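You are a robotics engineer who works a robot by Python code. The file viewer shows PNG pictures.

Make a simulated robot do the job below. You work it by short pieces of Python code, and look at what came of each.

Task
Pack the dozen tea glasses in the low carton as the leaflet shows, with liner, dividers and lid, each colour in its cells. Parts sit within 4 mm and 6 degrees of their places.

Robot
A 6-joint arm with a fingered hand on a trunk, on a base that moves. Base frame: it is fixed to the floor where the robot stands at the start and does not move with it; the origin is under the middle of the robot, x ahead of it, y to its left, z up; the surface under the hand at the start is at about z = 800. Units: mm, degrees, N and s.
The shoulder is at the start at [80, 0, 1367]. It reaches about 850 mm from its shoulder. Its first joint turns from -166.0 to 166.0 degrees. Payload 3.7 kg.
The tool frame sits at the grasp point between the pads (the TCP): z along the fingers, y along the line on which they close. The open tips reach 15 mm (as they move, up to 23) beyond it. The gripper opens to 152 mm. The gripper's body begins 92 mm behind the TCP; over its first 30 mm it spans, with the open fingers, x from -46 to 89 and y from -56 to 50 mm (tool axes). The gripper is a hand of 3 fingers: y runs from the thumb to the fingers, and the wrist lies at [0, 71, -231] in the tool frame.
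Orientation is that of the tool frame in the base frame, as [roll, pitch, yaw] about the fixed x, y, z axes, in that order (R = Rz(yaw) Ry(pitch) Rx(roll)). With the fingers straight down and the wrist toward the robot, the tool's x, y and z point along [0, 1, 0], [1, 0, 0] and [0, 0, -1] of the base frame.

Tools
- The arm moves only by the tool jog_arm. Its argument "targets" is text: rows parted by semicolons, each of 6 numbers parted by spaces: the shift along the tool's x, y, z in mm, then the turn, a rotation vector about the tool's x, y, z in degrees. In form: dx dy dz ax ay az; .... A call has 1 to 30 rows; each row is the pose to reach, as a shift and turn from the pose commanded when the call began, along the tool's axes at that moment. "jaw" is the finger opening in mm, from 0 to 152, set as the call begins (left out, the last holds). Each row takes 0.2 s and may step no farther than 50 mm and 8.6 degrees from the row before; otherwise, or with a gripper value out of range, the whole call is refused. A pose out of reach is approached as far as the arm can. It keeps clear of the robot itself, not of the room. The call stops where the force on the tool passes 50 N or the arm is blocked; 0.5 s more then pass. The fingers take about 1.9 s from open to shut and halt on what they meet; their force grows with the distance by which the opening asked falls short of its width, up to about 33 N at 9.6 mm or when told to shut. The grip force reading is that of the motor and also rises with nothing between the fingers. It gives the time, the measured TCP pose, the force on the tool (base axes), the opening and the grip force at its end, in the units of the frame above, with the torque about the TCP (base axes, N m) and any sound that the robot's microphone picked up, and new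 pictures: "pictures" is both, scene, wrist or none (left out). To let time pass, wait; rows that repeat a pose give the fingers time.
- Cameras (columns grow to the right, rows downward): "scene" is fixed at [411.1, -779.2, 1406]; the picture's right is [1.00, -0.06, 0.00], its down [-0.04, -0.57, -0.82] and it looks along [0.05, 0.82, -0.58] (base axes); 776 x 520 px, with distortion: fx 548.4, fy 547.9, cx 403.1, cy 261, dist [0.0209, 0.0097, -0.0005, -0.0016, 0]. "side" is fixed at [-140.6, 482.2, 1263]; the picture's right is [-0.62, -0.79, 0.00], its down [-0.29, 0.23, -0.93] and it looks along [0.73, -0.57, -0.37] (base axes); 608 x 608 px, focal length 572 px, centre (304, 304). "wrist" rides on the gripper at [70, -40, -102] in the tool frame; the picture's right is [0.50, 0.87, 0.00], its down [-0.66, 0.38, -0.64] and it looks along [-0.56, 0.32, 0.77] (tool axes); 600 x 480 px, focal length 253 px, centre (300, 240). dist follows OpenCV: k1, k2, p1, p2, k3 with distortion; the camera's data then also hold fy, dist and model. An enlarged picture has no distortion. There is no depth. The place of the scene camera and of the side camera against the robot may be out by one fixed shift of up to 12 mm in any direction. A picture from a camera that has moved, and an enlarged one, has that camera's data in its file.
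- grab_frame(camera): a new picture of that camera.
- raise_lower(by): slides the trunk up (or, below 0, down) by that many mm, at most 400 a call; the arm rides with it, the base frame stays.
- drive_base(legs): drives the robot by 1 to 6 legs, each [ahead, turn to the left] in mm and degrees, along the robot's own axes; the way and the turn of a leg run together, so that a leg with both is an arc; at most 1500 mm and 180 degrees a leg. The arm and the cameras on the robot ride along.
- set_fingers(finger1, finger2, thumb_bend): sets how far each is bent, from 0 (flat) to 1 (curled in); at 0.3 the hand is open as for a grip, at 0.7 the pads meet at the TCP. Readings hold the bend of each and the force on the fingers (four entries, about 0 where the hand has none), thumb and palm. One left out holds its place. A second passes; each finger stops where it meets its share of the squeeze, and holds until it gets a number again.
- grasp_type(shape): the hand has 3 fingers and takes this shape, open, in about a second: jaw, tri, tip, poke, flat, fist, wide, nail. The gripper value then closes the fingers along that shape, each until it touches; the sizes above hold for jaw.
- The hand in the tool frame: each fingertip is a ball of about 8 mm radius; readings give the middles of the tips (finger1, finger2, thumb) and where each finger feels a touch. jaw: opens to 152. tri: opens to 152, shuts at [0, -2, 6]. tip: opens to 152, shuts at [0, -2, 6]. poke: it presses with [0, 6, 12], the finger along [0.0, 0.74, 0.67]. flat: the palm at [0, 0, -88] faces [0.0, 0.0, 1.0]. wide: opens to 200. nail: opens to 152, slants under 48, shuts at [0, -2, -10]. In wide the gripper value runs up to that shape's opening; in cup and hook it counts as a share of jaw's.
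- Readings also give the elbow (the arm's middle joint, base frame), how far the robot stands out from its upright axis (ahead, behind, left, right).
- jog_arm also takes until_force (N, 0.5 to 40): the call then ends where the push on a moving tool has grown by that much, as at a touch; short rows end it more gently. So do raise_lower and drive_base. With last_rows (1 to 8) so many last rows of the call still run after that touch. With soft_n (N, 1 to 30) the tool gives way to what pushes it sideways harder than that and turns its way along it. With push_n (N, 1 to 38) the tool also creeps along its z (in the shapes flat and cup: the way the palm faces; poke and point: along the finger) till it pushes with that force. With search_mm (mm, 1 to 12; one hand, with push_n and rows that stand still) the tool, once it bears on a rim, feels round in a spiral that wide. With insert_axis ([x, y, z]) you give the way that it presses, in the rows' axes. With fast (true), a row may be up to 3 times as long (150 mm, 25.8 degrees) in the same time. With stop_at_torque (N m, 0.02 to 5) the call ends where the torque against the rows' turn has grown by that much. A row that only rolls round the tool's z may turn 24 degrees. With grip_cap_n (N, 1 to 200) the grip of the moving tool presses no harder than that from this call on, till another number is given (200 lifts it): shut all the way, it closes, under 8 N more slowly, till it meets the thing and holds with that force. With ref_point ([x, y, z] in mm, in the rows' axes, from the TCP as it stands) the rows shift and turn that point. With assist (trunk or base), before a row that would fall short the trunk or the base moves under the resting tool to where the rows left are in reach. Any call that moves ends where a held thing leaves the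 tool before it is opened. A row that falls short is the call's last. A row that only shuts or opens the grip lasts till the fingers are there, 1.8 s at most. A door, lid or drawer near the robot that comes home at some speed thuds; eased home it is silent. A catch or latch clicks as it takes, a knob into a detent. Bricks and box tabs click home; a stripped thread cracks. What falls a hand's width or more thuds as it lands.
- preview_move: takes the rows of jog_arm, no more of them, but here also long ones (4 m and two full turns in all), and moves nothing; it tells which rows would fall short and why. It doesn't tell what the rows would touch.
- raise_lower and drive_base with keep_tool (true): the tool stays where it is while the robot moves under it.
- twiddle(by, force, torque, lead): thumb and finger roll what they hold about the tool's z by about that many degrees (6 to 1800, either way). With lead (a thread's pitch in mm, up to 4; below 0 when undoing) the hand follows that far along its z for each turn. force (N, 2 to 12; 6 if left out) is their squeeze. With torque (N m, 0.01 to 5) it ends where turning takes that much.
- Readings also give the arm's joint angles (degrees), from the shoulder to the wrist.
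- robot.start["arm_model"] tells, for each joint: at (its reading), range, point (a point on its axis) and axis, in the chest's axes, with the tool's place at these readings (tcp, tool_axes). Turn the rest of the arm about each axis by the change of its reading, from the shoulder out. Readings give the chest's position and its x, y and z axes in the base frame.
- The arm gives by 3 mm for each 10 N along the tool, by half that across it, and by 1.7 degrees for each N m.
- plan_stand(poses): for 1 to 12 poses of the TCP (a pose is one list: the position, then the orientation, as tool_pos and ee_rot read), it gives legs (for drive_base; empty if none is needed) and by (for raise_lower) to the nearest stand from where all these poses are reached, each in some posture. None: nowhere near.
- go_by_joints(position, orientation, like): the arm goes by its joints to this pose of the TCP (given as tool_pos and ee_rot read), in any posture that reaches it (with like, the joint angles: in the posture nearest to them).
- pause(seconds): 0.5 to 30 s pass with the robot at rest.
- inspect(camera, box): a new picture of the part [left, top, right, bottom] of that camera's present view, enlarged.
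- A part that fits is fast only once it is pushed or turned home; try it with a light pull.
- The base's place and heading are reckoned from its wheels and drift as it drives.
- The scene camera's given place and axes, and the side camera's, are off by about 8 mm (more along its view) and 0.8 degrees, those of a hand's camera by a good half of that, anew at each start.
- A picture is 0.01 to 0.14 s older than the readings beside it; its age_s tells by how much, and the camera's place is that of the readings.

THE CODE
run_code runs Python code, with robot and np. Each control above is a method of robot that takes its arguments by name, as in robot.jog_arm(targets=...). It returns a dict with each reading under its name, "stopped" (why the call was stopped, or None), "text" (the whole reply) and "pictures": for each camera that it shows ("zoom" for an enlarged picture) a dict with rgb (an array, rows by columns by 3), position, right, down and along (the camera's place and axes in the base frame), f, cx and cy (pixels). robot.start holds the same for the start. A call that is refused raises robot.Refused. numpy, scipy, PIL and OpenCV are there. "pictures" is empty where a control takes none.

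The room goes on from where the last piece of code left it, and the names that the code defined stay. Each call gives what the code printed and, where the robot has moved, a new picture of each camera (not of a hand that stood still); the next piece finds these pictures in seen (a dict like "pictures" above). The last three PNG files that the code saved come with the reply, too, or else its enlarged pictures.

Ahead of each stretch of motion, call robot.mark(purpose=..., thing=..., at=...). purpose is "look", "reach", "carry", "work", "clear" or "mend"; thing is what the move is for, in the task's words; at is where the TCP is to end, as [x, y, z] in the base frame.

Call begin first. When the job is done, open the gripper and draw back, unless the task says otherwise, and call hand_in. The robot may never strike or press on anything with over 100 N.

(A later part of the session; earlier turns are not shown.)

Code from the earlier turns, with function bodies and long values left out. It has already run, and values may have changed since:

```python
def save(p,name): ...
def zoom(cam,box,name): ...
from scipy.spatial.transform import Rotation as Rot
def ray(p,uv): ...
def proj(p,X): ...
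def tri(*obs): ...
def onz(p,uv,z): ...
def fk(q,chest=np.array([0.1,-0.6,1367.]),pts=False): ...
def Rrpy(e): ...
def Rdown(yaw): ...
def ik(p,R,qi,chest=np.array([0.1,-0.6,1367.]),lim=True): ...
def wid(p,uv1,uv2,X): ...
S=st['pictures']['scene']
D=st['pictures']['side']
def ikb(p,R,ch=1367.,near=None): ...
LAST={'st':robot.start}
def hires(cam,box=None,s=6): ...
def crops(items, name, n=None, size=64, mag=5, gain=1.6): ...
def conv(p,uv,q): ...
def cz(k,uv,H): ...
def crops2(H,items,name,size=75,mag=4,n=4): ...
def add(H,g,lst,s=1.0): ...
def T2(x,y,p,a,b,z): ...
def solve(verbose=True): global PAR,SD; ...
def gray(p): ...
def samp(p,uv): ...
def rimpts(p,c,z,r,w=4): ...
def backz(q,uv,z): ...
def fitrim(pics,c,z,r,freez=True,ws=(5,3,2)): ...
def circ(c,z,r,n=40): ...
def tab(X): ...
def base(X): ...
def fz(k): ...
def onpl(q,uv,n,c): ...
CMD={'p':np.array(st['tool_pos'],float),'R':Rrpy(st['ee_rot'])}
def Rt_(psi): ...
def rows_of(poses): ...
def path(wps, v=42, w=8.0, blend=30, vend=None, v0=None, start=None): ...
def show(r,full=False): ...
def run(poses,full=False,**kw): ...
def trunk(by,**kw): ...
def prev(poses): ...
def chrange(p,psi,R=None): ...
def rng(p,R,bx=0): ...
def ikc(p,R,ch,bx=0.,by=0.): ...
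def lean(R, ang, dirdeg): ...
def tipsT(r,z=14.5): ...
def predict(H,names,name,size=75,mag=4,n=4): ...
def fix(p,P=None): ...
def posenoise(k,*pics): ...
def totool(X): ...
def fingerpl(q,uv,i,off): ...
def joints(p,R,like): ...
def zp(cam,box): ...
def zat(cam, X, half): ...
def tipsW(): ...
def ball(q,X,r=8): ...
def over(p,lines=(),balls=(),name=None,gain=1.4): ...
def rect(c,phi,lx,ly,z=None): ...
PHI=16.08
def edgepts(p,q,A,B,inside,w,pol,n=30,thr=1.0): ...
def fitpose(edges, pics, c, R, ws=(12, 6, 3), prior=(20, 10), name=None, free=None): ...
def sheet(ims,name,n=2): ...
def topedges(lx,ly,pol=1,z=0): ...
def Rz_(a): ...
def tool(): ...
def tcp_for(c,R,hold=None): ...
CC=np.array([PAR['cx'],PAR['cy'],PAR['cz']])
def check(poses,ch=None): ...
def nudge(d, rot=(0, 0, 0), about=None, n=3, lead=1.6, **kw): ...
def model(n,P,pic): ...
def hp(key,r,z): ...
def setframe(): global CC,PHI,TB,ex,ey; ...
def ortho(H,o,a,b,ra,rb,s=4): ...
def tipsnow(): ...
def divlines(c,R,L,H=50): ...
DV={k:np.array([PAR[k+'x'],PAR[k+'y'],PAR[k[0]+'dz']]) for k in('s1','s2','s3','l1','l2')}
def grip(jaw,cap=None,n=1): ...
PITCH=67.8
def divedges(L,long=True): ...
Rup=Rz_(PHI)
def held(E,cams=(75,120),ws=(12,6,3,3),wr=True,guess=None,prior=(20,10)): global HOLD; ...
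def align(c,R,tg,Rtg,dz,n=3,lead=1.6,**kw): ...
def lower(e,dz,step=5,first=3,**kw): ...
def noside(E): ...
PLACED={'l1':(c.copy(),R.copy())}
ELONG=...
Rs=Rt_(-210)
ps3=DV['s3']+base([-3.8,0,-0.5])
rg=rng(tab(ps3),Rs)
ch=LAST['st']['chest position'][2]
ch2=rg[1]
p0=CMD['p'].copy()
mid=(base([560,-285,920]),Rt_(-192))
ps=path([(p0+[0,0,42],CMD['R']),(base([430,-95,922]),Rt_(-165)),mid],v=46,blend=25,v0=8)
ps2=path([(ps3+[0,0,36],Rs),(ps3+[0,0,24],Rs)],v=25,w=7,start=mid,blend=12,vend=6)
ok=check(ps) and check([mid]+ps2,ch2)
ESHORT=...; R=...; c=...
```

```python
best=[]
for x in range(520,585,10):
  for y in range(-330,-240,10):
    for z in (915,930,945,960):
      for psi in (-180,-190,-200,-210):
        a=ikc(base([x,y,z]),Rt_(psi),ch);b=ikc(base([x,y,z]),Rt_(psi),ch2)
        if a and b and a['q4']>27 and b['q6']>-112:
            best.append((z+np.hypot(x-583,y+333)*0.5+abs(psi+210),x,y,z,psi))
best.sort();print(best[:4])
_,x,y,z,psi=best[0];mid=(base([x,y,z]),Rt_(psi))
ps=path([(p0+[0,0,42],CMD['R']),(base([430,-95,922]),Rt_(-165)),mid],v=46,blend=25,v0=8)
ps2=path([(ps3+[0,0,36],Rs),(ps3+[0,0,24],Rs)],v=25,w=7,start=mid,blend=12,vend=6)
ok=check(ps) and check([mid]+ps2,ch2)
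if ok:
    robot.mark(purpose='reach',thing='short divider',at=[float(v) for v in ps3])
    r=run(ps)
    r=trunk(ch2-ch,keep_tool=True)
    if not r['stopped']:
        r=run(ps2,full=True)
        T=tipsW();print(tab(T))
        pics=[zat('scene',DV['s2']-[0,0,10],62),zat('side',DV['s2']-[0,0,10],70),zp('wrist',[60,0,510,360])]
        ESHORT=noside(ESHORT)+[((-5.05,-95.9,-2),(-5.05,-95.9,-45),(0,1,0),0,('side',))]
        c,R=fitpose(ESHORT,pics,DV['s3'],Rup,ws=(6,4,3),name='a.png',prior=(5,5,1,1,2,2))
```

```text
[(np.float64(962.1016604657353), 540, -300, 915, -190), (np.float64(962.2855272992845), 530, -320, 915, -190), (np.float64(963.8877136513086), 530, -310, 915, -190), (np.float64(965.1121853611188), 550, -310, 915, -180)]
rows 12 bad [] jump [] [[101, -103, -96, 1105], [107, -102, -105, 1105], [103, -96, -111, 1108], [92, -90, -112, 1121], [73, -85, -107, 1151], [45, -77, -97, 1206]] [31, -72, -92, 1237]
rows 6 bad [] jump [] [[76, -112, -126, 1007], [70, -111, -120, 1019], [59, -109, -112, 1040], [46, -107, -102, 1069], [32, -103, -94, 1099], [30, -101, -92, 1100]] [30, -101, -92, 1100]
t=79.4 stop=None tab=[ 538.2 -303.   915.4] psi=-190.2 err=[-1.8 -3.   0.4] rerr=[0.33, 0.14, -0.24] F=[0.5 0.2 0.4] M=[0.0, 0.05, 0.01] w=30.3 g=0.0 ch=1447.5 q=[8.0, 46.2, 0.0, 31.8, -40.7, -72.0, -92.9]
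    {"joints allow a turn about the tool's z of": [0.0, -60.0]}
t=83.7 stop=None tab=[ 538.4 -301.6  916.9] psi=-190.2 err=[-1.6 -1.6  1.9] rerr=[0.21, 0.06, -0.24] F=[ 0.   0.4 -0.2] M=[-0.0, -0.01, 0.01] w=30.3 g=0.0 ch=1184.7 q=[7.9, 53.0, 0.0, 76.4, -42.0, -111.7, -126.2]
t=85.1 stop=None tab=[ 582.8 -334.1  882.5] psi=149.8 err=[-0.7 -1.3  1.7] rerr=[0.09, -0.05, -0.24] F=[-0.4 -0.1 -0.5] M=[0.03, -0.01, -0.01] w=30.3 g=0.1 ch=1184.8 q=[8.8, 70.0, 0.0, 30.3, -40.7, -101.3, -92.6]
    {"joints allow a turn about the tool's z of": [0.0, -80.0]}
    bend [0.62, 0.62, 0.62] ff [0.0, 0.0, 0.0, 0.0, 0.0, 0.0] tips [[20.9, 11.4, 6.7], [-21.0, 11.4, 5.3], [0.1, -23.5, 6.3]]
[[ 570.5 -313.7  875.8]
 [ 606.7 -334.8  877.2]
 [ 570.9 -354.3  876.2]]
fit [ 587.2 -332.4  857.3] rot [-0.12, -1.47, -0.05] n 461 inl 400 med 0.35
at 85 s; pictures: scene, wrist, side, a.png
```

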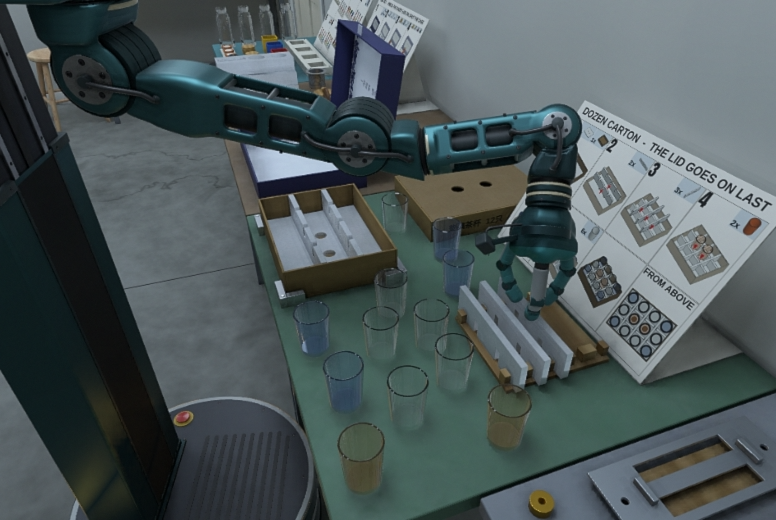

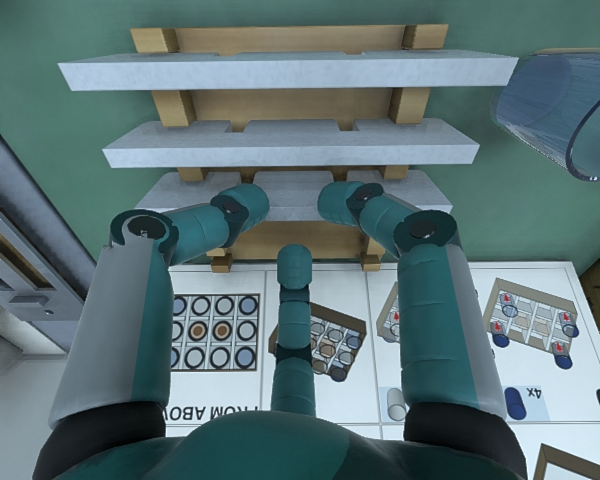

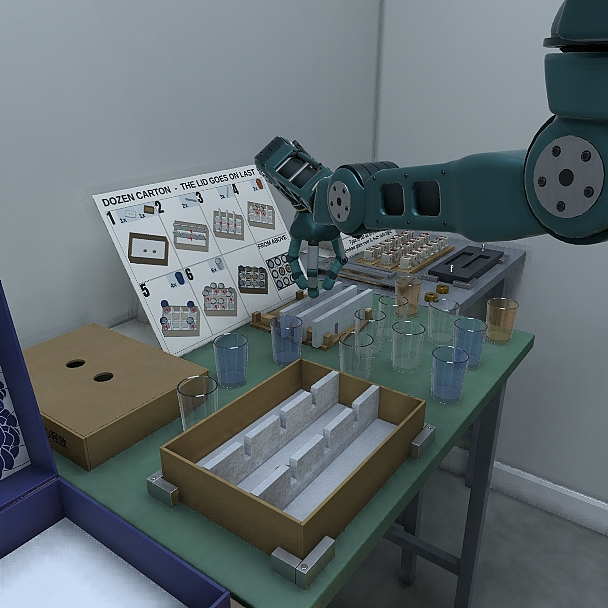

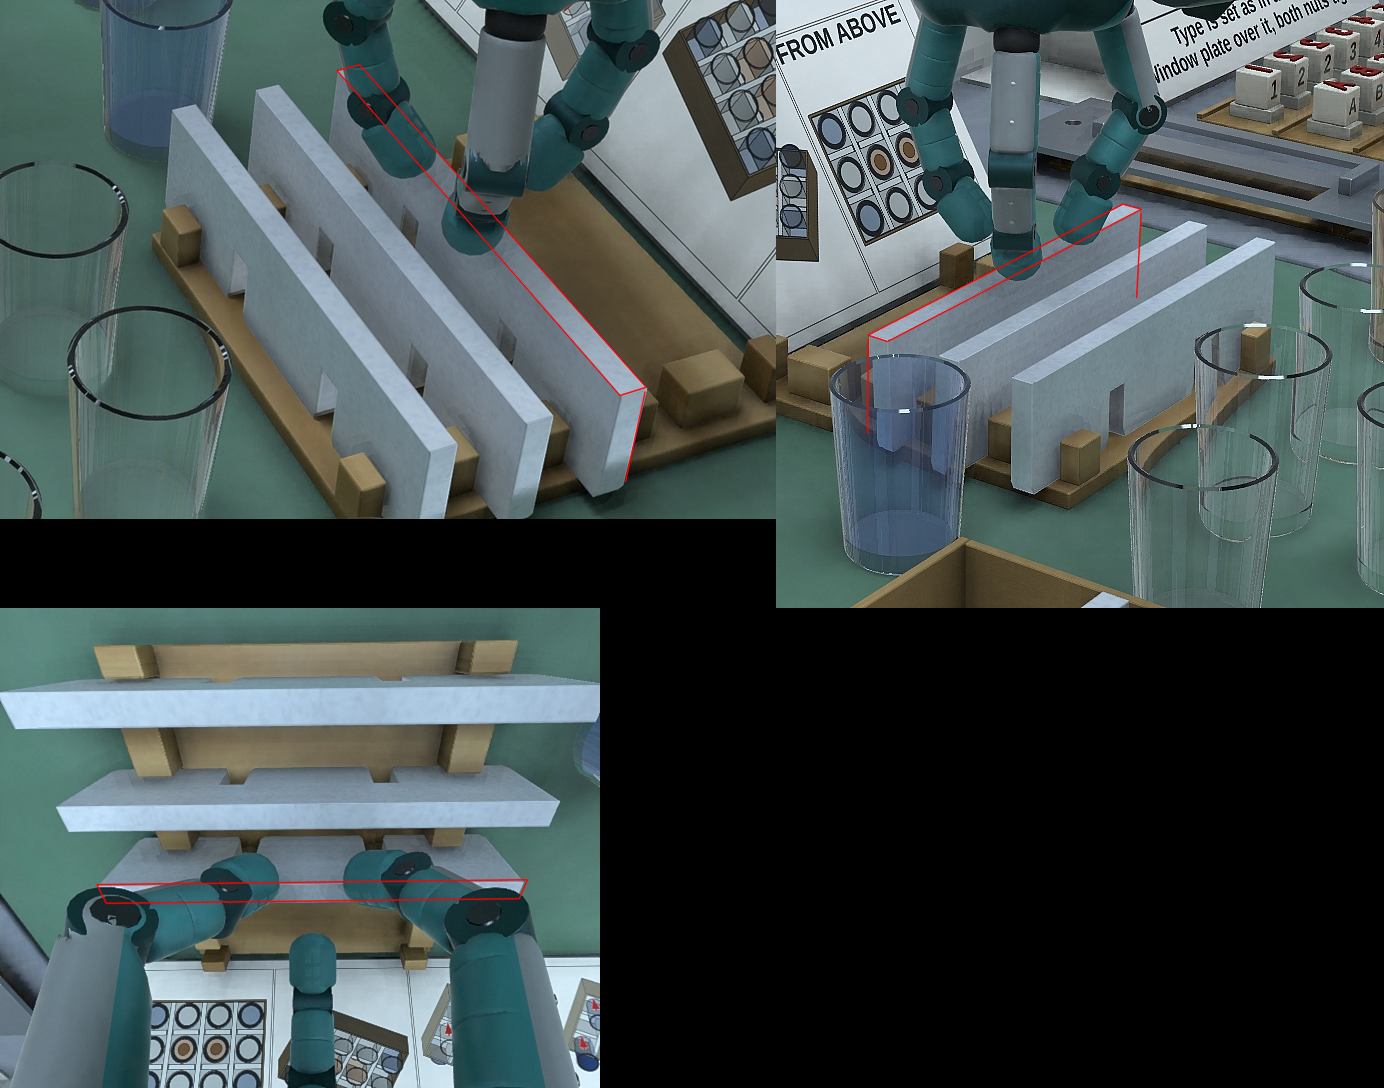

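```python
def pickshort(k,c):
    tp_,tR=tool();d=tab(c-tp_)+[-5.3,0,-0.3];p0=CMD['p'].copy();print(d)
    r=run([(p0+base([d[0]*min(1,f*2),d[1]*min(1,f*2),d[2]*f]),CMD['R']) for f in (0.22,0.52,0.78,0.94,1)])
    r=grip(10,8,n=2);print(tab(tipsW()));return r
DV['s3']=c.copy()
r=pickshort('s3',c)
ff=r['finger forces']
if min(ff[0],ff[1],ff[4])>1.5:
    tgS=CC*[1,1,0]+base([-0.3,0.05,863.3])
    robot.mark(purpose='carry',thing='short divider',at=[float(v) for v in tgS])
    r=trunk(145);show(r,True)
    c,R=held(ESHORT,cams=(70,75),guess=(DV['s3']+[0,0,145],Rup),ws=(10,5,3,3))
```

```text
[ -0.9   1.7 -25.5]
t=86.3 stop=None tab=[ 581.  -331.8  855.4] psi=149.8 err=[-1.6 -0.7  0.2] rerr=[0.05, 0.09, -0.24] F=[ 0.  -0.3 -0.1] M=[0.03, -0.02, 0.0] w=30.3 g=0.1 ch=1184.8 q=[8.7, 68.6, 0.0, 27.3, -40.2, -98.1, -89.8]
    {"joints allow a turn about the tool's z of": [0.0, -80.0]}
t=87.5 stop=None tab=[ 581.2 -331.8  855.1] psi=149.8 err=[-1.4 -0.8 -0.1] rerr=[-0.0, 0.0, -0.24] F=[ 0.7 -0.2  0.4] M=[0.01, -0.01, -0.03] w=16.2 g=5.6 ch=1184.8 q=[8.7, 68.5, 0.0, 27.5, -40.2, -98.1, -89.8]
    {'mean force': [0.28, 0.23, 0.3], 'touch': [[6.8, 10.8, 4.0], [-7.9, 5.3, 6.3], [-5.7, -9.6, 4.2]], "joints allow a turn about the tool's z of": [0.0, -80.0]}
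    bend [0.68, 0.66, 0.66] ff [2.5, 6.6, 0.1, 0.0, 3.3, 0.0] tips [[12.0, 7.4, 4.2], [-13.2, 7.9, 6.6], [0.6, -14.5, 5.2]]
[[ 574.5 -319.4  850.9]
 [ 596.5 -331.7  848.5]
 [ 573.3 -344.1  849.9]]
t=90.1 stop=None tab=[ 579.8 -333.   999.7] psi=149.8 err=[-2.8 -2.  -0.5] rerr=[0.05, 0.09, -0.24] F=[-0.  -0.4 -0.1] M=[-0.02, -0.0, 0.01] w=15.7 g=5.7 ch=1327.4 q=[8.7, 68.4, 0.0, 28.4, -40.3, -98.7, -90.3]
    {'touch': [[7.4, 11.4, 4.9], [-7.7, 5.1, 6.2], [-5.6, -10.0, 5.3]]}
t=90.1 stop=None tab=[ 579.8 -333.   999.7] psi=149.8 err=[-2.8 -2.  -0.5] rerr=[0.05, 0.09, -0.24] F=[-0.  -0.4 -0.1] M=[-0.02, -0.0, 0.01] w=15.7 g=5.7 ch=1327.4 q=[8.7, 68.4, 0.0, 28.4, -40.3, -98.7, -90.3]
    {'touch': [[7.4, 11.4, 4.9], [-7.7, 5.1, 6.2], [-5.6, -10.0, 5.3]]}
    bend [0.67, 0.67, 0.66] ff [3.0, 7.3, 0.0, 0.0, 4.2, 0.1] tips [[12.8, 7.1, 5.1], [-13.2, 7.9, 6.6], [0.6, -14.5, 5.2]]
fit [ 583.9 -332.2 1002.3] rot [-0.36, -0.81, 0.32] n 427 inl 322 med 0.47
at 90 s; pictures: scene, wrist, side, a.png
```

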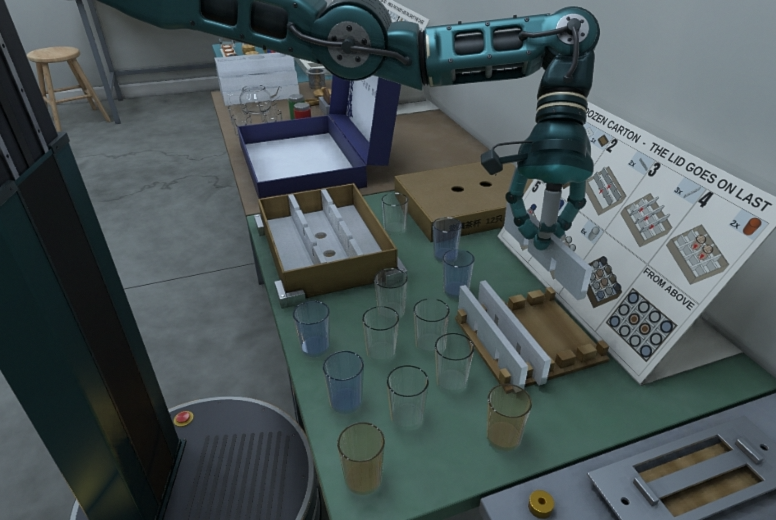

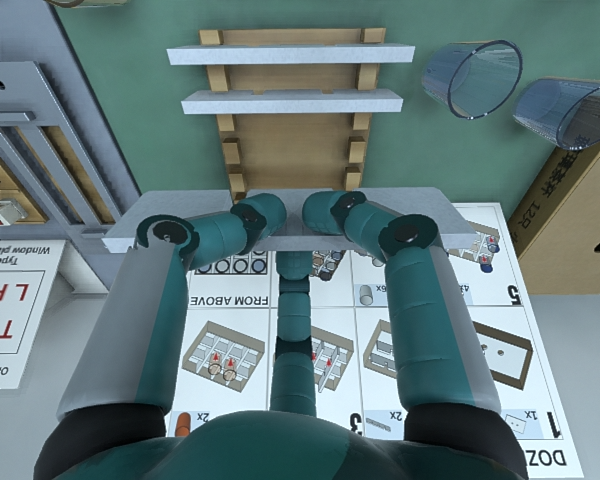

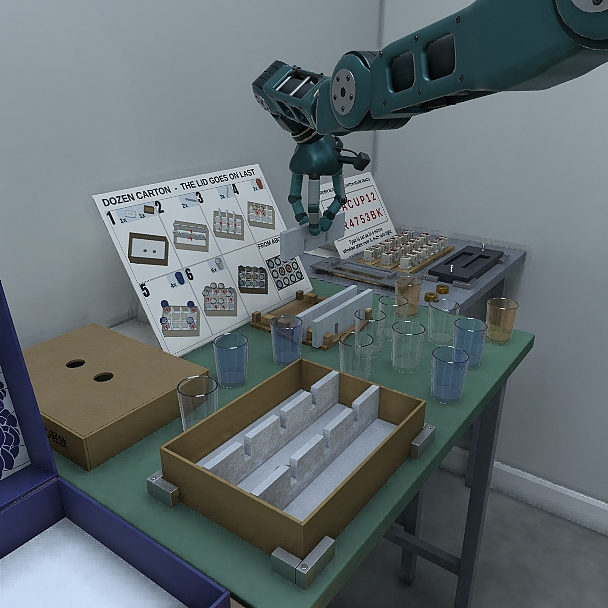

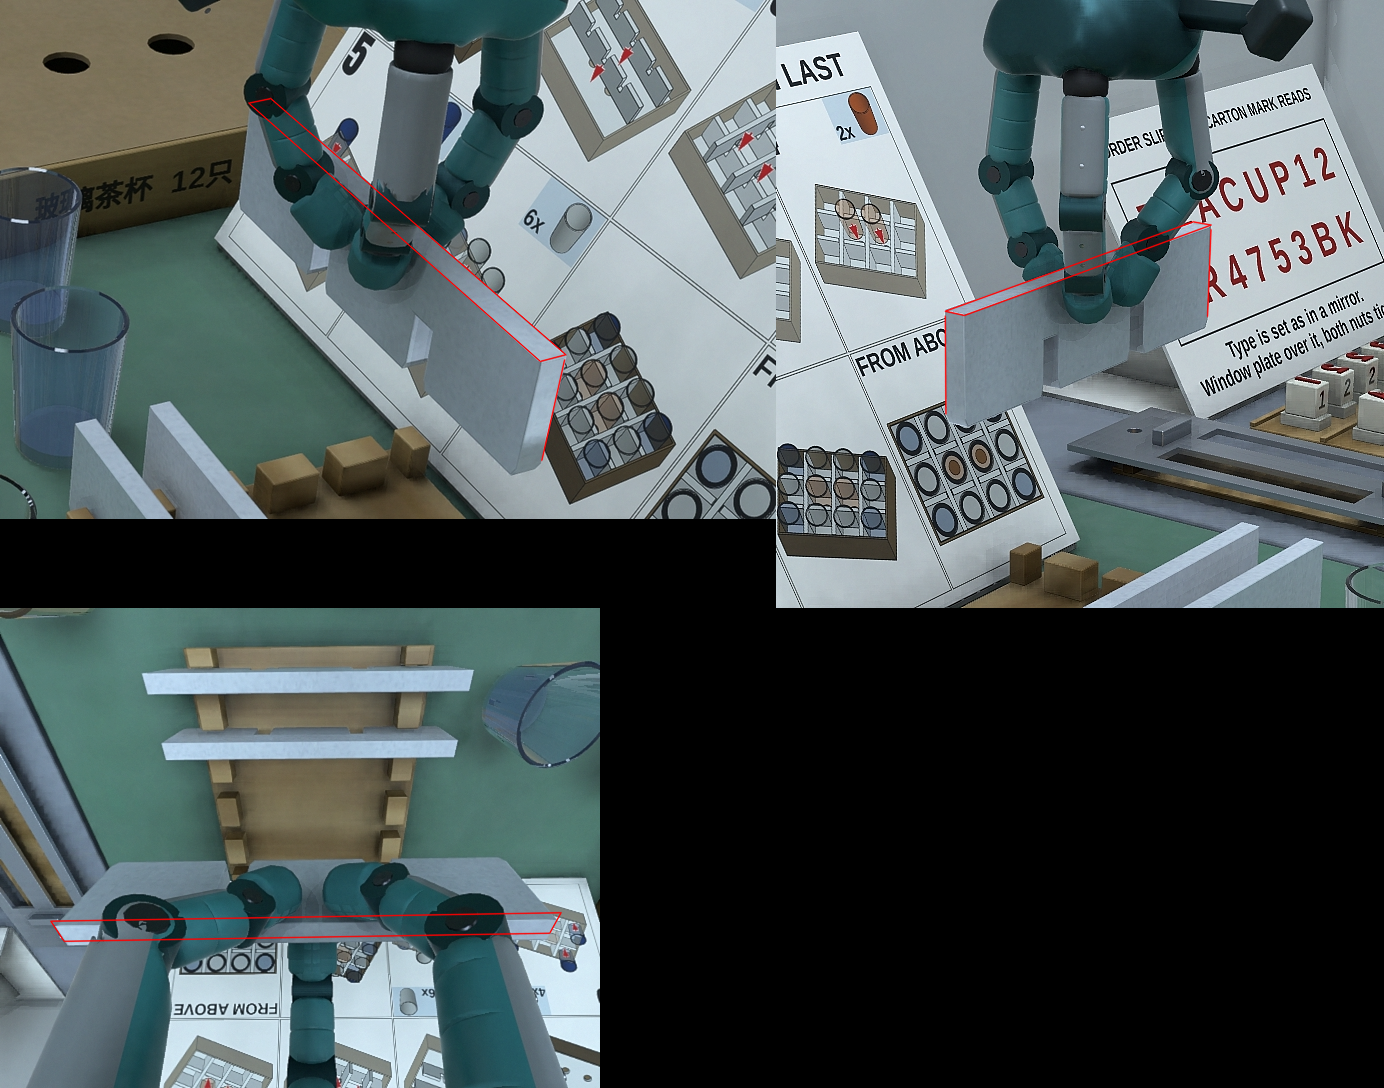

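```python
def dedges(long,c,R,vert=True):
    h=129.7 if long else 95.9
    E=[e for e in divedges(2*h,long) if len(e)<5]
    if vert:
        for cam,ref in(('scene',S),('side',D)):
            v=R.T@(ref['position']-c);sx,sy=np.sign(v[0]),np.sign(v[1])
            for a,b in((sx,-sy),(-sx,sy)):
                E+=[((5.05*a,h*b,-2),(5.05*a,h*b,-45),(0,-b,0),0,(cam,))]*2
    return E
def longs():
    pics=[zat('scene',CC,62),zat('side',CC,130)];ims=[]
    for k in('l1','l2'):
        PLACED[k]=fitpose(dedges(True,*PLACED[k],vert=False),pics,*PLACED[k],ws=(6,3,3),prior=(5,5,2,1,0.5,3))
    return [[tab(PLACED[k][0]+PLACED[k][1]@[0,s*PITCH,0]) for k in('l2','l1')] for s in(-1,0,1)]
XS=longs();print(np.array(XS)[:,:,:2])
def target(i):
    a,b=np.array(XS[i]);m=(a+b)/2;m[0]=np.clip(m[0],tab(CC)[0]-0.9,tab(CC)[0]+0.9)
    return base([m[0],m[1],863.3]),Rz_(PHI+90+np.degrees(np.arctan2(b[1]-a[1],b[0]-a[0]))*0.5)
tg,Rtg=target(1);print(tab(tg))
def carryshort(tg,Rtg,z0):
    wp=[tcp_for(base([490,-190,z0]),Rz_(PHI+42)),tcp_for(tg+base([8,-18,72]),Rz_(PHI+87)),tcp_for(tg+base([-1,-0.5,57]),Rtg)]
    return path(wp,v=42,w=7.5,blend=25,vend=6,v0=10)
ps=carryshort(tg,Rtg,965)
if check(ps):
    r=run(ps,full=True)
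    tp_,tR=tool();c,R=held(dedges(False,tg,Rtg),cams=(60,115),wr=False,ws=(12,6,3,3));print(tab(tg))
```

```text
fit [383.8  25.1 863.3] rot [-0.07, 0.91, 0.46] n 600 inl 599 med 0.24
fit [317.3  25.9 863.3] rot [-0.07, 2.13, 1.22] n 600 inl 563 med 0.24
[[[318.7 -41.9]
  [384.3 -42.7]]

 [[317.3  25.9]
  [383.8  25.1]]

 [[315.8  93.7]
  [383.2  92.9]]]
[350.5  25.5 863.3]
rows 15 bad [] jump [] [[42, -103, -97, 1198], [71, -107, -114, 1122], [91, -108, -128, 1073], [107, -109, -138, 1037], [121, -110, -145, 1011], [132, -110, -149, 994], [138, -109, -149, 987], [138, -106, -146, 985]] [138, -106, -146, 985]
t=93.6 stop=None tab=[349.5  21.6 918.6] psi=-121.3 err=[-0.8  0.7  0.8] rerr=[0.02, -0.12, -0.44] F=[-0.4  0.5 -0.3] M=[0.01, -0.02, 0.02] w=15.6 g=5.3 ch=1327.4 q=[-37.5, -1.9, 0.0, 138.2, -32.9, -106.7, -145.8]
    {'touch': [[6.4, 10.6, 5.1], [-7.8, 4.7, 6.4], [-5.0, -10.3, 5.2]], "joints allow a turn about the tool's z of": [20.0, -30.0]}
    bend [0.67, 0.67, 0.66] ff [2.9, 7.0, 0.0, 0.0, 4.1, 0.1] tips [[12.8, 7.1, 5.1], [-13.5, 6.9, 5.7], [-0.3, -12.8, 5.2]]
fit [353.   27.1 922.4] rot [-0.65, 0.09, 89.51] n 552 inl 523 med 0.24
[350.5  25.5 863.3]
at 94 s; pictures: scene, wrist, side, a.png
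```

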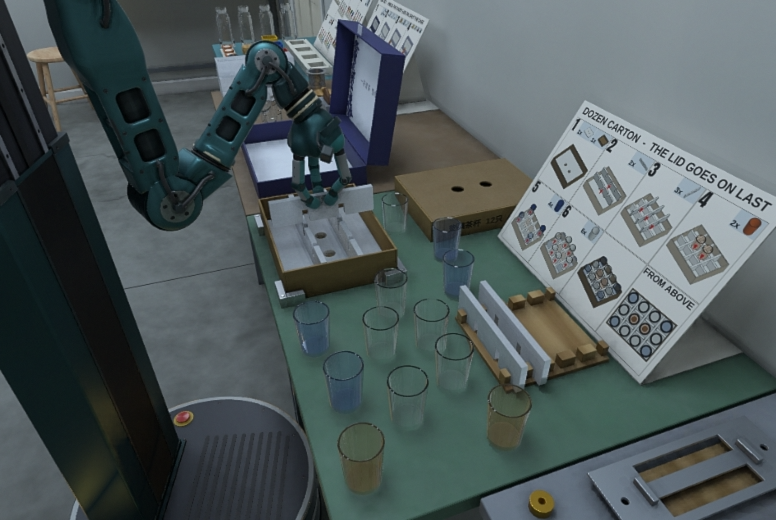

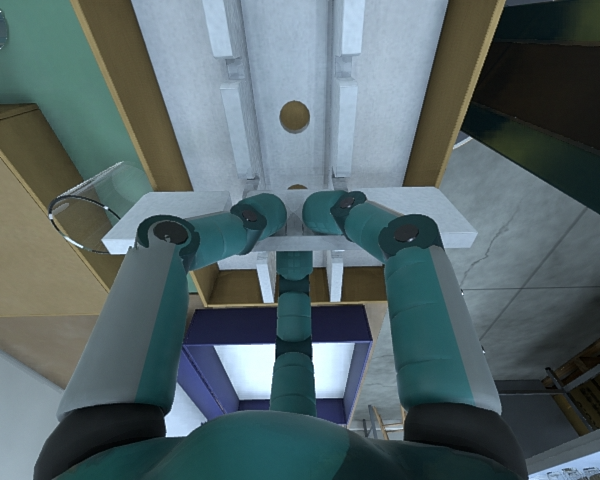

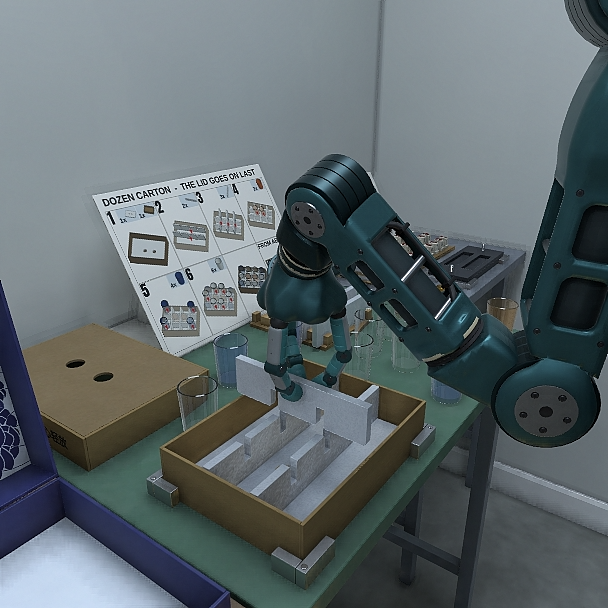

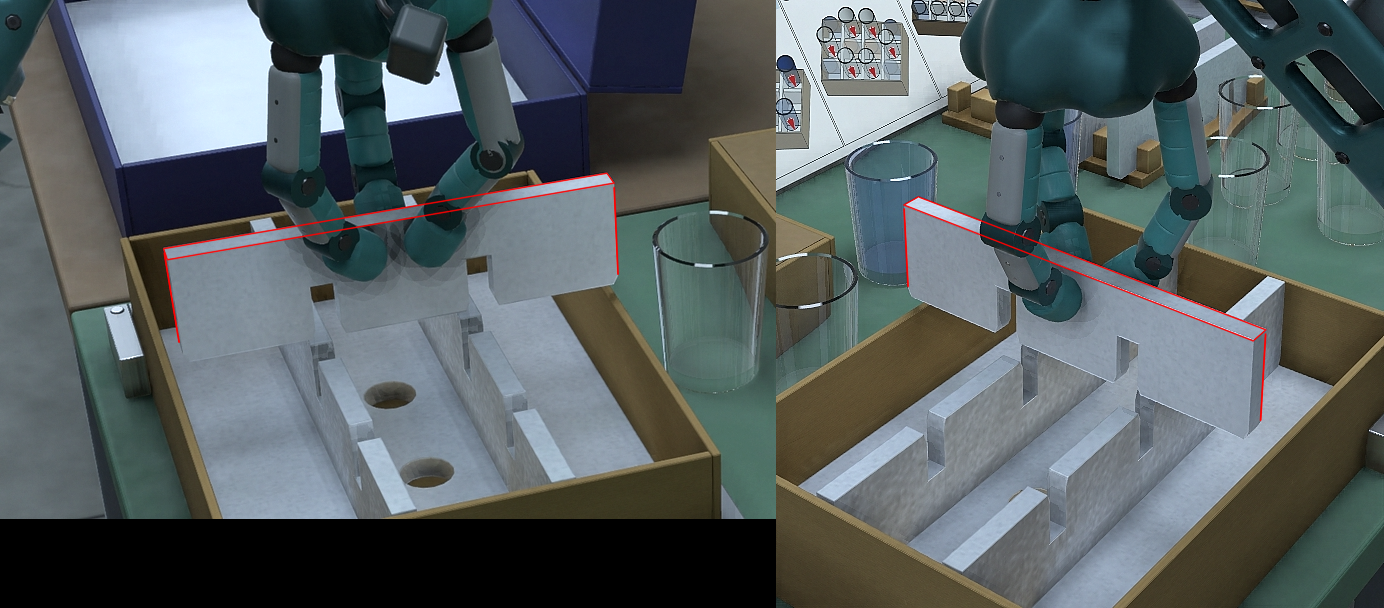

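```python
def errs(c,R,tg,Rtg): 
    e=tab(tg-c);a=np.degrees(tab(Rot.from_matrix(Rtg@R.T).as_rotvec()));print('to go',e,np.round(a,2).tolist());return e,a
errs(c,R,tg,Rtg)
r=align(c,R,tg,Rtg,-6)
c,R=held(dedges(False,tg,Rtg),cams=(60,115),wr=False,ws=(8,4,3));e,a=errs(c,R,tg,Rtg)
```

```text
to go [ -2.5  -1.6 -59.1] [0.47, 0.36, 0.16]
t=94.7 stop=None tab=[346.7  18.7 912.3] psi=-120.8 err=[-1.1 -0.7  0.6] rerr=[-0.33, -0.08, -0.11] F=[0.2 0.6 0.4] M=[0.0, 0.01, -0.01] w=15.9 g=5.3 ch=1327.4 q=[-36.6, -3.2, 0.0, 137.9, -31.7, -105.3, -145.8]
    {'touch': [[6.3, 11.1, 5.1], [-7.7, 5.4, 5.5], [-4.4, -9.5, 4.7]], "joints allow a turn about the tool's z of": [20.0, -30.0]}
fit [349.9  23.9 915.7] rot [0.37, 0.32, 89.95] n 551 inl 493 med 0.23
to go [  0.6   1.6 -52.4] [-0.04, -0.44, -0.29]
at 95 s; pictures: scene, wrist, side, a.png
```

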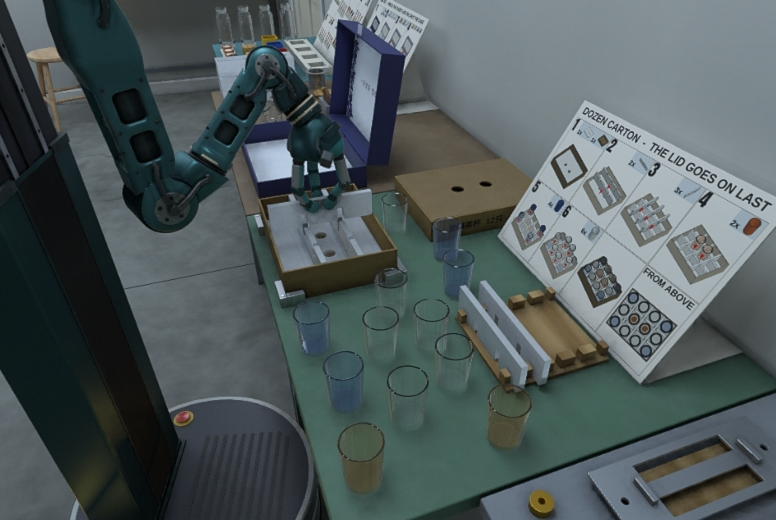

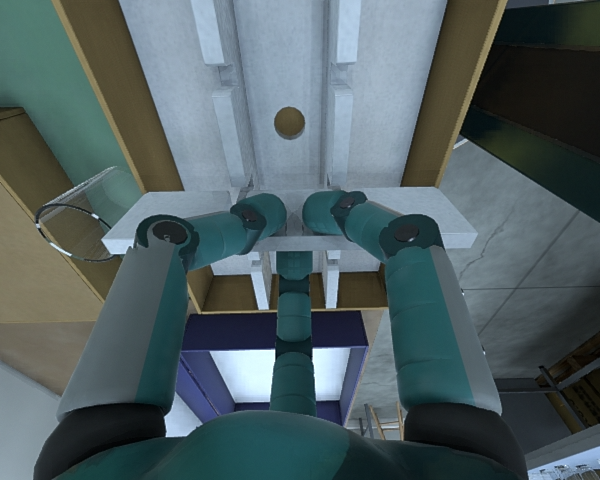

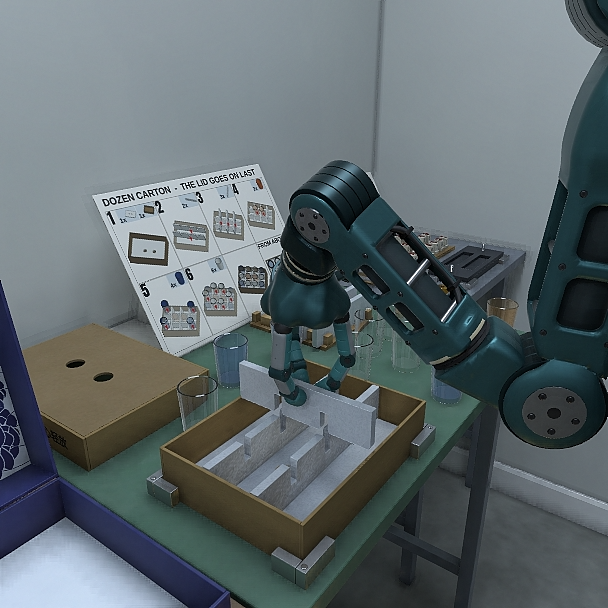

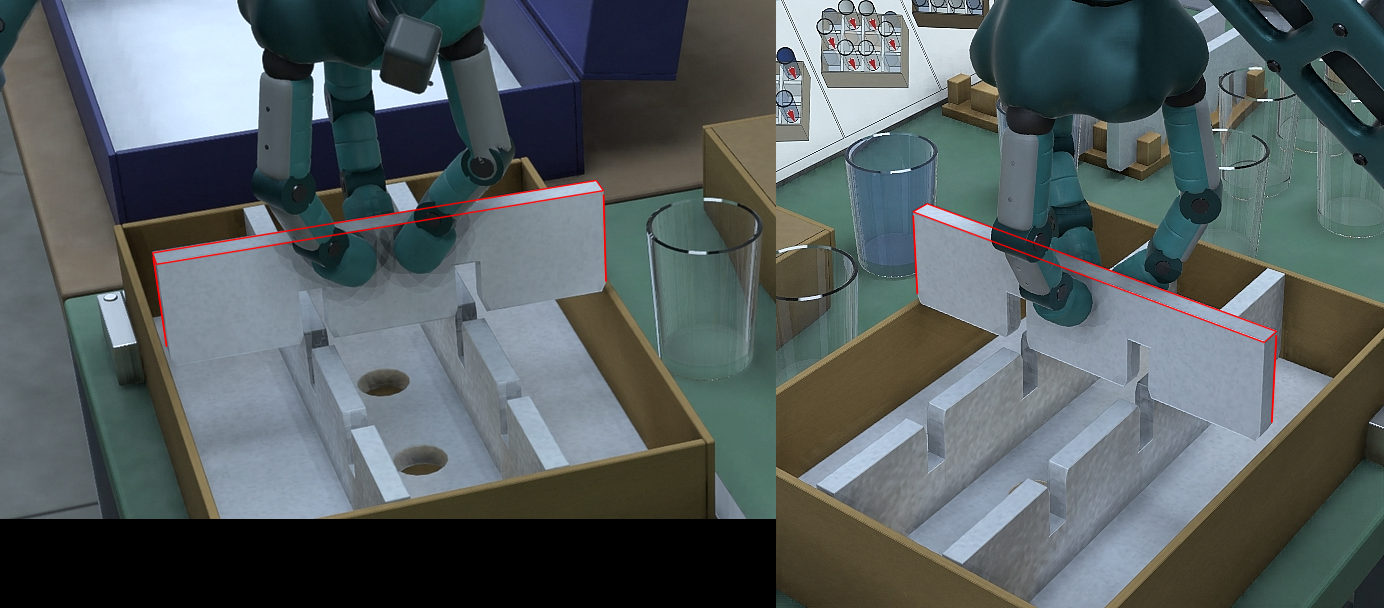

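```python
r=lower(e*[0.8,0.8,0],22,step=4,first=1.5,until_force=2.5,full=True)
c,R=held(dedges(False,tg,Rtg,vert=False),cams=(60,115),wr=False,ws=(8,4,3),prior=(10,10,10,0.7,3,3));e,a=errs(c,R,tg,Rtg)
```

```text
t=96.4 stop=None tab=[346.3  19.6 889.1] psi=-120.8 err=[-1.9 -1.  -0.6] rerr=[-0.38, -0.17, -0.1] F=[2.3 0.3 0.3] M=[0.03, -0.02, 0.0] w=15.1 g=5.8 ch=1327.4 q=[-37.2, -5.9, 0.0, 134.5, -31.3, -100.3, -142.1]
    {'touch': [[7.9, 10.5, 5.8], [-8.6, 4.8, 5.9], [-5.4, -9.7, 5.3]], "joints allow a turn about the tool's z of": [20.0, -30.0]}
    bend [0.67, 0.67, 0.66] ff [3.3, 7.4, 0.0, 0.0, 4.0, 0.0] tips [[12.8, 7.1, 5.1], [-12.9, 6.7, 6.2], [-0.3, -12.8, 5.2]]
fit [349.3  26.  892.2] rot [0.51, 0.26, 89.81] n 316 inl 281 med 0.25
to go [  1.2  -0.4 -28.9] [-0.16, -0.5, -0.15]
at 96 s; pictures: scene, wrist, side, a.png
```

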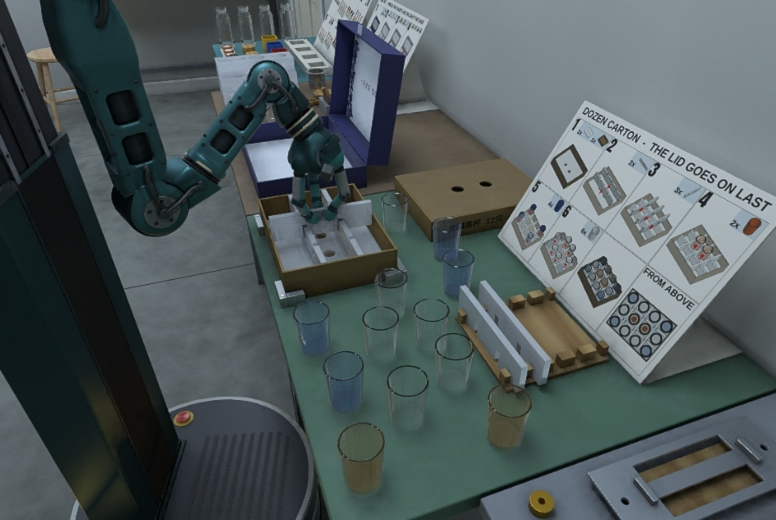

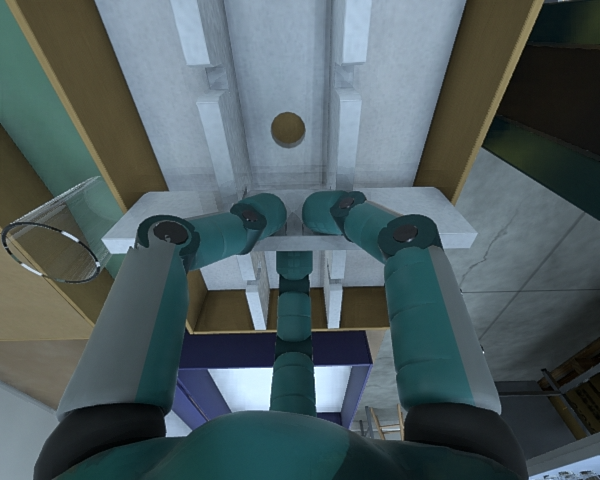

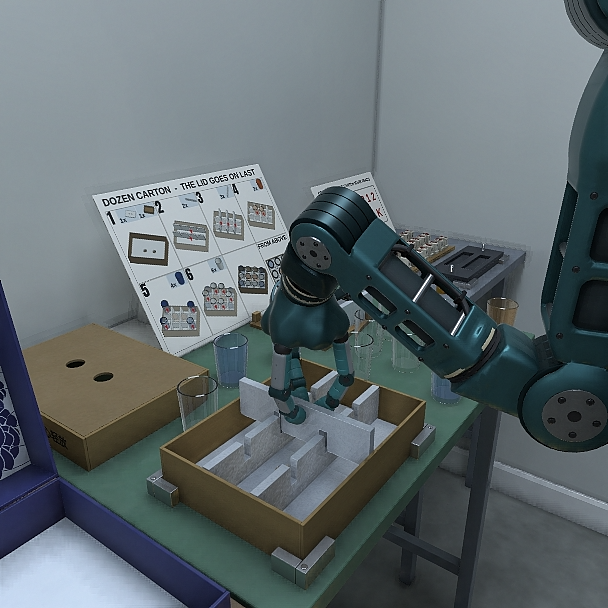

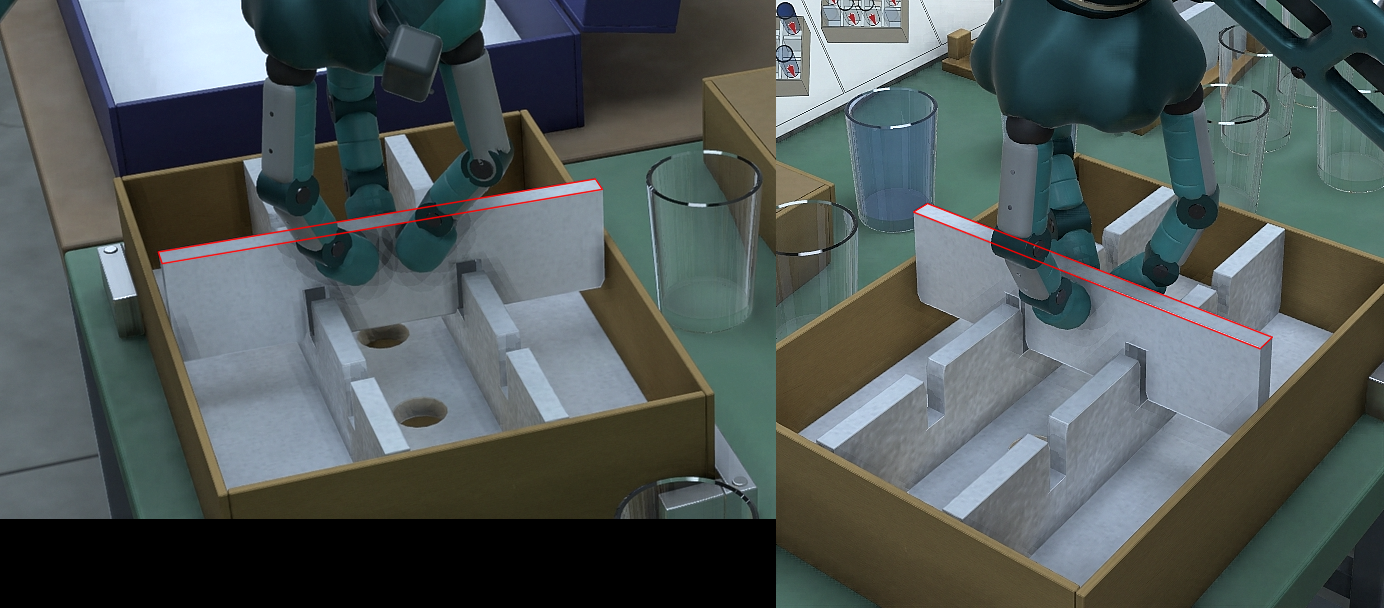

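```python
r=lower([1.6,-0.3],30.5,step=3.5,first=1.5,until_force=3.5,full=True)
c,R=held(dedges(False,tg,Rtg,vert=False),cams=(60,115),wr=False,ws=(8,4,3),prior=(10,10,10,0.7,3,3));e,a=errs(c,R,tg,Rtg)
```

```text
t=99.0 stop=stopped in row 9: the force on the tool changed by as much as was asked; the commanded pose now lies on the row's line, as far along as the tool got tab=[349.7  20.2 863.5] psi=-120.7 err=[0. 0. 0.] rerr=[0.0, 0.0, 0.0] F=[0.6 0.  1.1] M=[-0.04, 0.03, 0.01] w=15.7 g=6.7 ch=1327.3 q=[-36.9, -7.6, 0.0, 130.0, -30.6, -95.0, -139.2]
    {'touch': [[11.1, 12.0, 4.2], [-8.1, 4.4, 4.7], [-4.7, -10.5, 5.4]], "joints allow a turn about the tool's z of": [30.0, -30.0], 'stopped in row 9': "the force on the tool changed by as much as was asked; the commanded pose now lies on the row's line, as far along as the tool got"}
    bend [0.68, 0.67, 0.66] ff [4.6, 8.2, 0.0, 0.1, 4.6, 0.1] tips [[12.1, 7.1, 4.8], [-13.1, 7.9, 4.9], [-0.3, -12.8, 5.2]]
time: 99.0
tool_pos: [330.3, 116.6, 863.5]
ee_rot: [179.7, -0.9, -104.6]
force: [0.6, 0.2, 1.1]
wrist_torque: [-0.05, 0.02, 0.01]
width: 15.7
gripper_force: 6.7
shape: jaw
bend: [0.68, 0.67, 0.66]
finger forces: [4.6, 8.2, 0.0, 0.1, 4.6, 0.1]
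fingertips: [[12.1, 7.1, 4.8], [-13.1, 7.9, 4.9], [-0.3, -12.8, 5.2]]
touch: [[11.1, 12.0, 4.2], [-8.1, 4.4, 4.7], [-4.7, -10.5, 5.4]]
joint angles: [-36.9, 
fit [351.9  26.  867.2] rot [0.18, 1.68, 89.72] n 310 inl 296 med 0.25
to go [-1.4 -0.5 -3.9] [0.95, -1.19, -0.07]
at 99 s; pictures: scene, wrist, side, a.png
```

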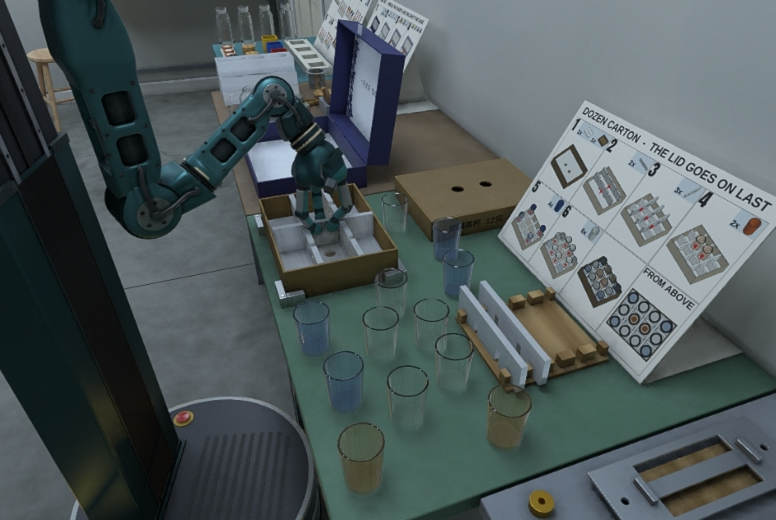

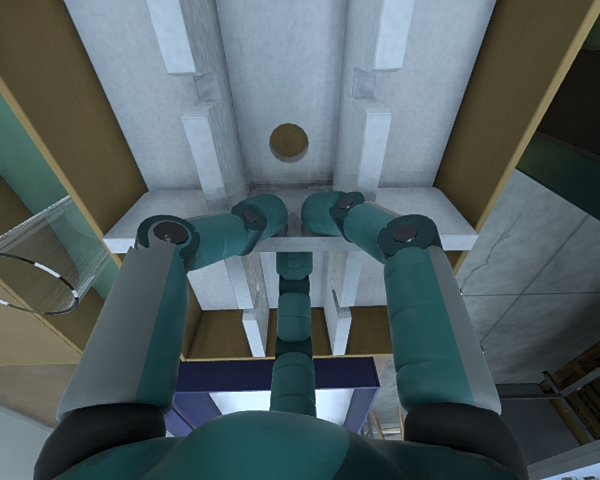

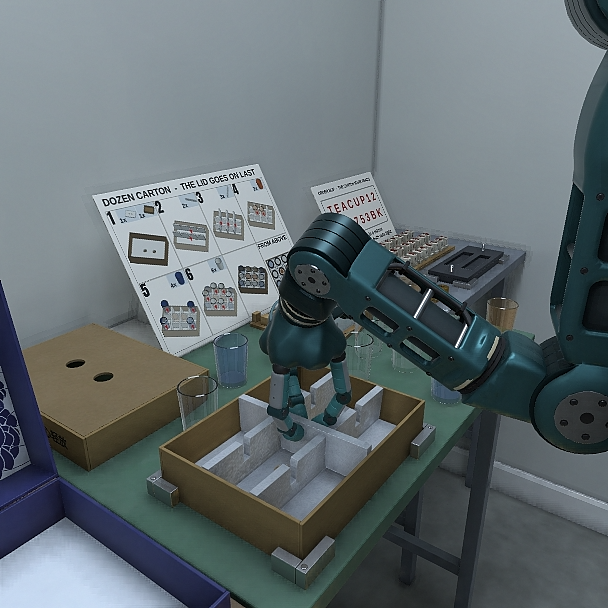

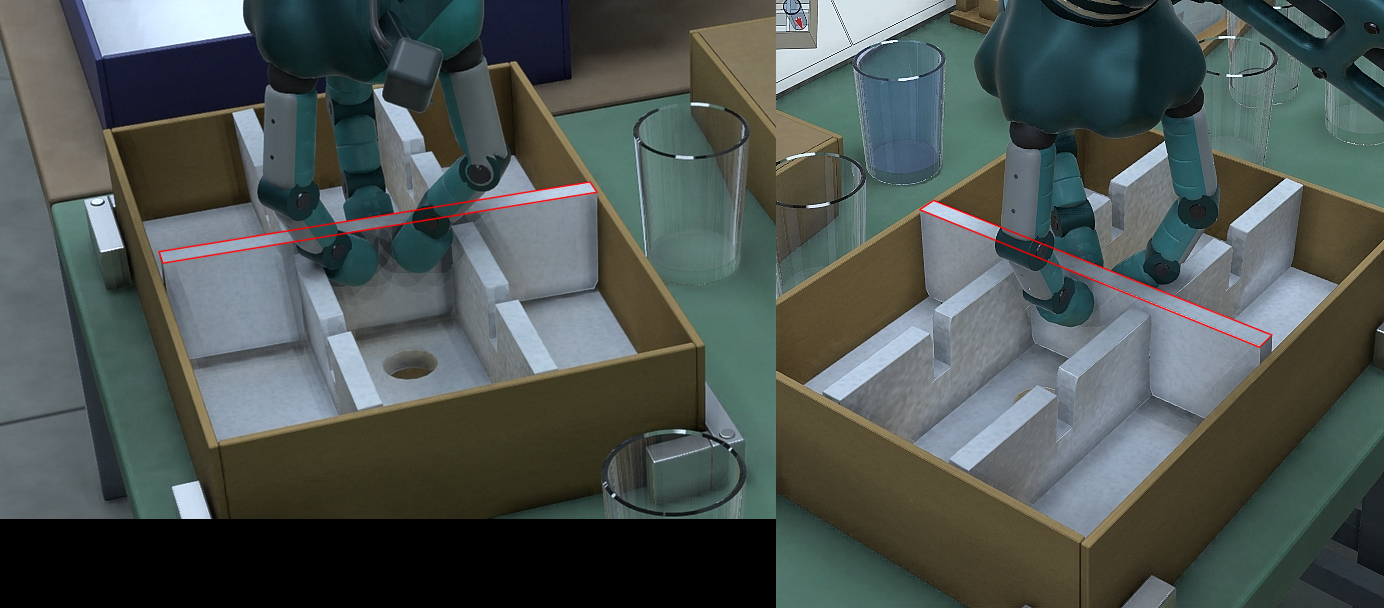

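```python
robot.mark(purpose='clear',thing='short divider',at=[float(v) for v in CMD['p']+[0,0,22]])
p0=CMD['p'].copy()
r=run([(p0+[0,0,z],CMD['R']) for z in (0.3,2,7,15,22)],jaw=19,full=True)
c,R=held(dedges(False,tg,Rtg,vert=False),cams=(60,115),wr=False,ws=(12,6,3),guess=(c-[0,0,2],R),prior=(10,10,10,0.7,3,3));e,a=errs(c,R,tg,Rtg)
```

```text
t=100.4 stop=None tab=[348.7  18.4 886.2] psi=-120.8 err=[-1.  -1.8  0.7] rerr=[0.0, 0.0, -0.1] F=[-0.1 -0.2  0.1] M=[0.02, 0.0, 0.02] w=19.0 g=0.1 ch=1327.4 q=[-36.7, -5.8, 0.0, 133.8, -30.9, -99.5, -142.1]
    {'touch': [[6.9, 12.1, 4.5], [-8.6, 5.3, 6.6], [-6.7, -10.9, 5.3]], "joints allow a turn about the tool's z of": [30.0, -30.0]}
    bend [0.67, 0.65, 0.65] ff [0.5, 0.8, 0.0, 0.0, 0.4, 0.0] tips [[13.1, 7.5, 4.7], [-15.6, 8.9, 6.1], [-0.4, -13.6, 4.6]]
fit [351.7  23.3 865. ] rot [-7.95, 3.04, 91.46] n 151 inl 94 med 0.68
to go [-1.2  2.2 -1.7] [6.98, 3.09, -1.94]
at 100 s; pictures: scene, wrist, side, a.png
```

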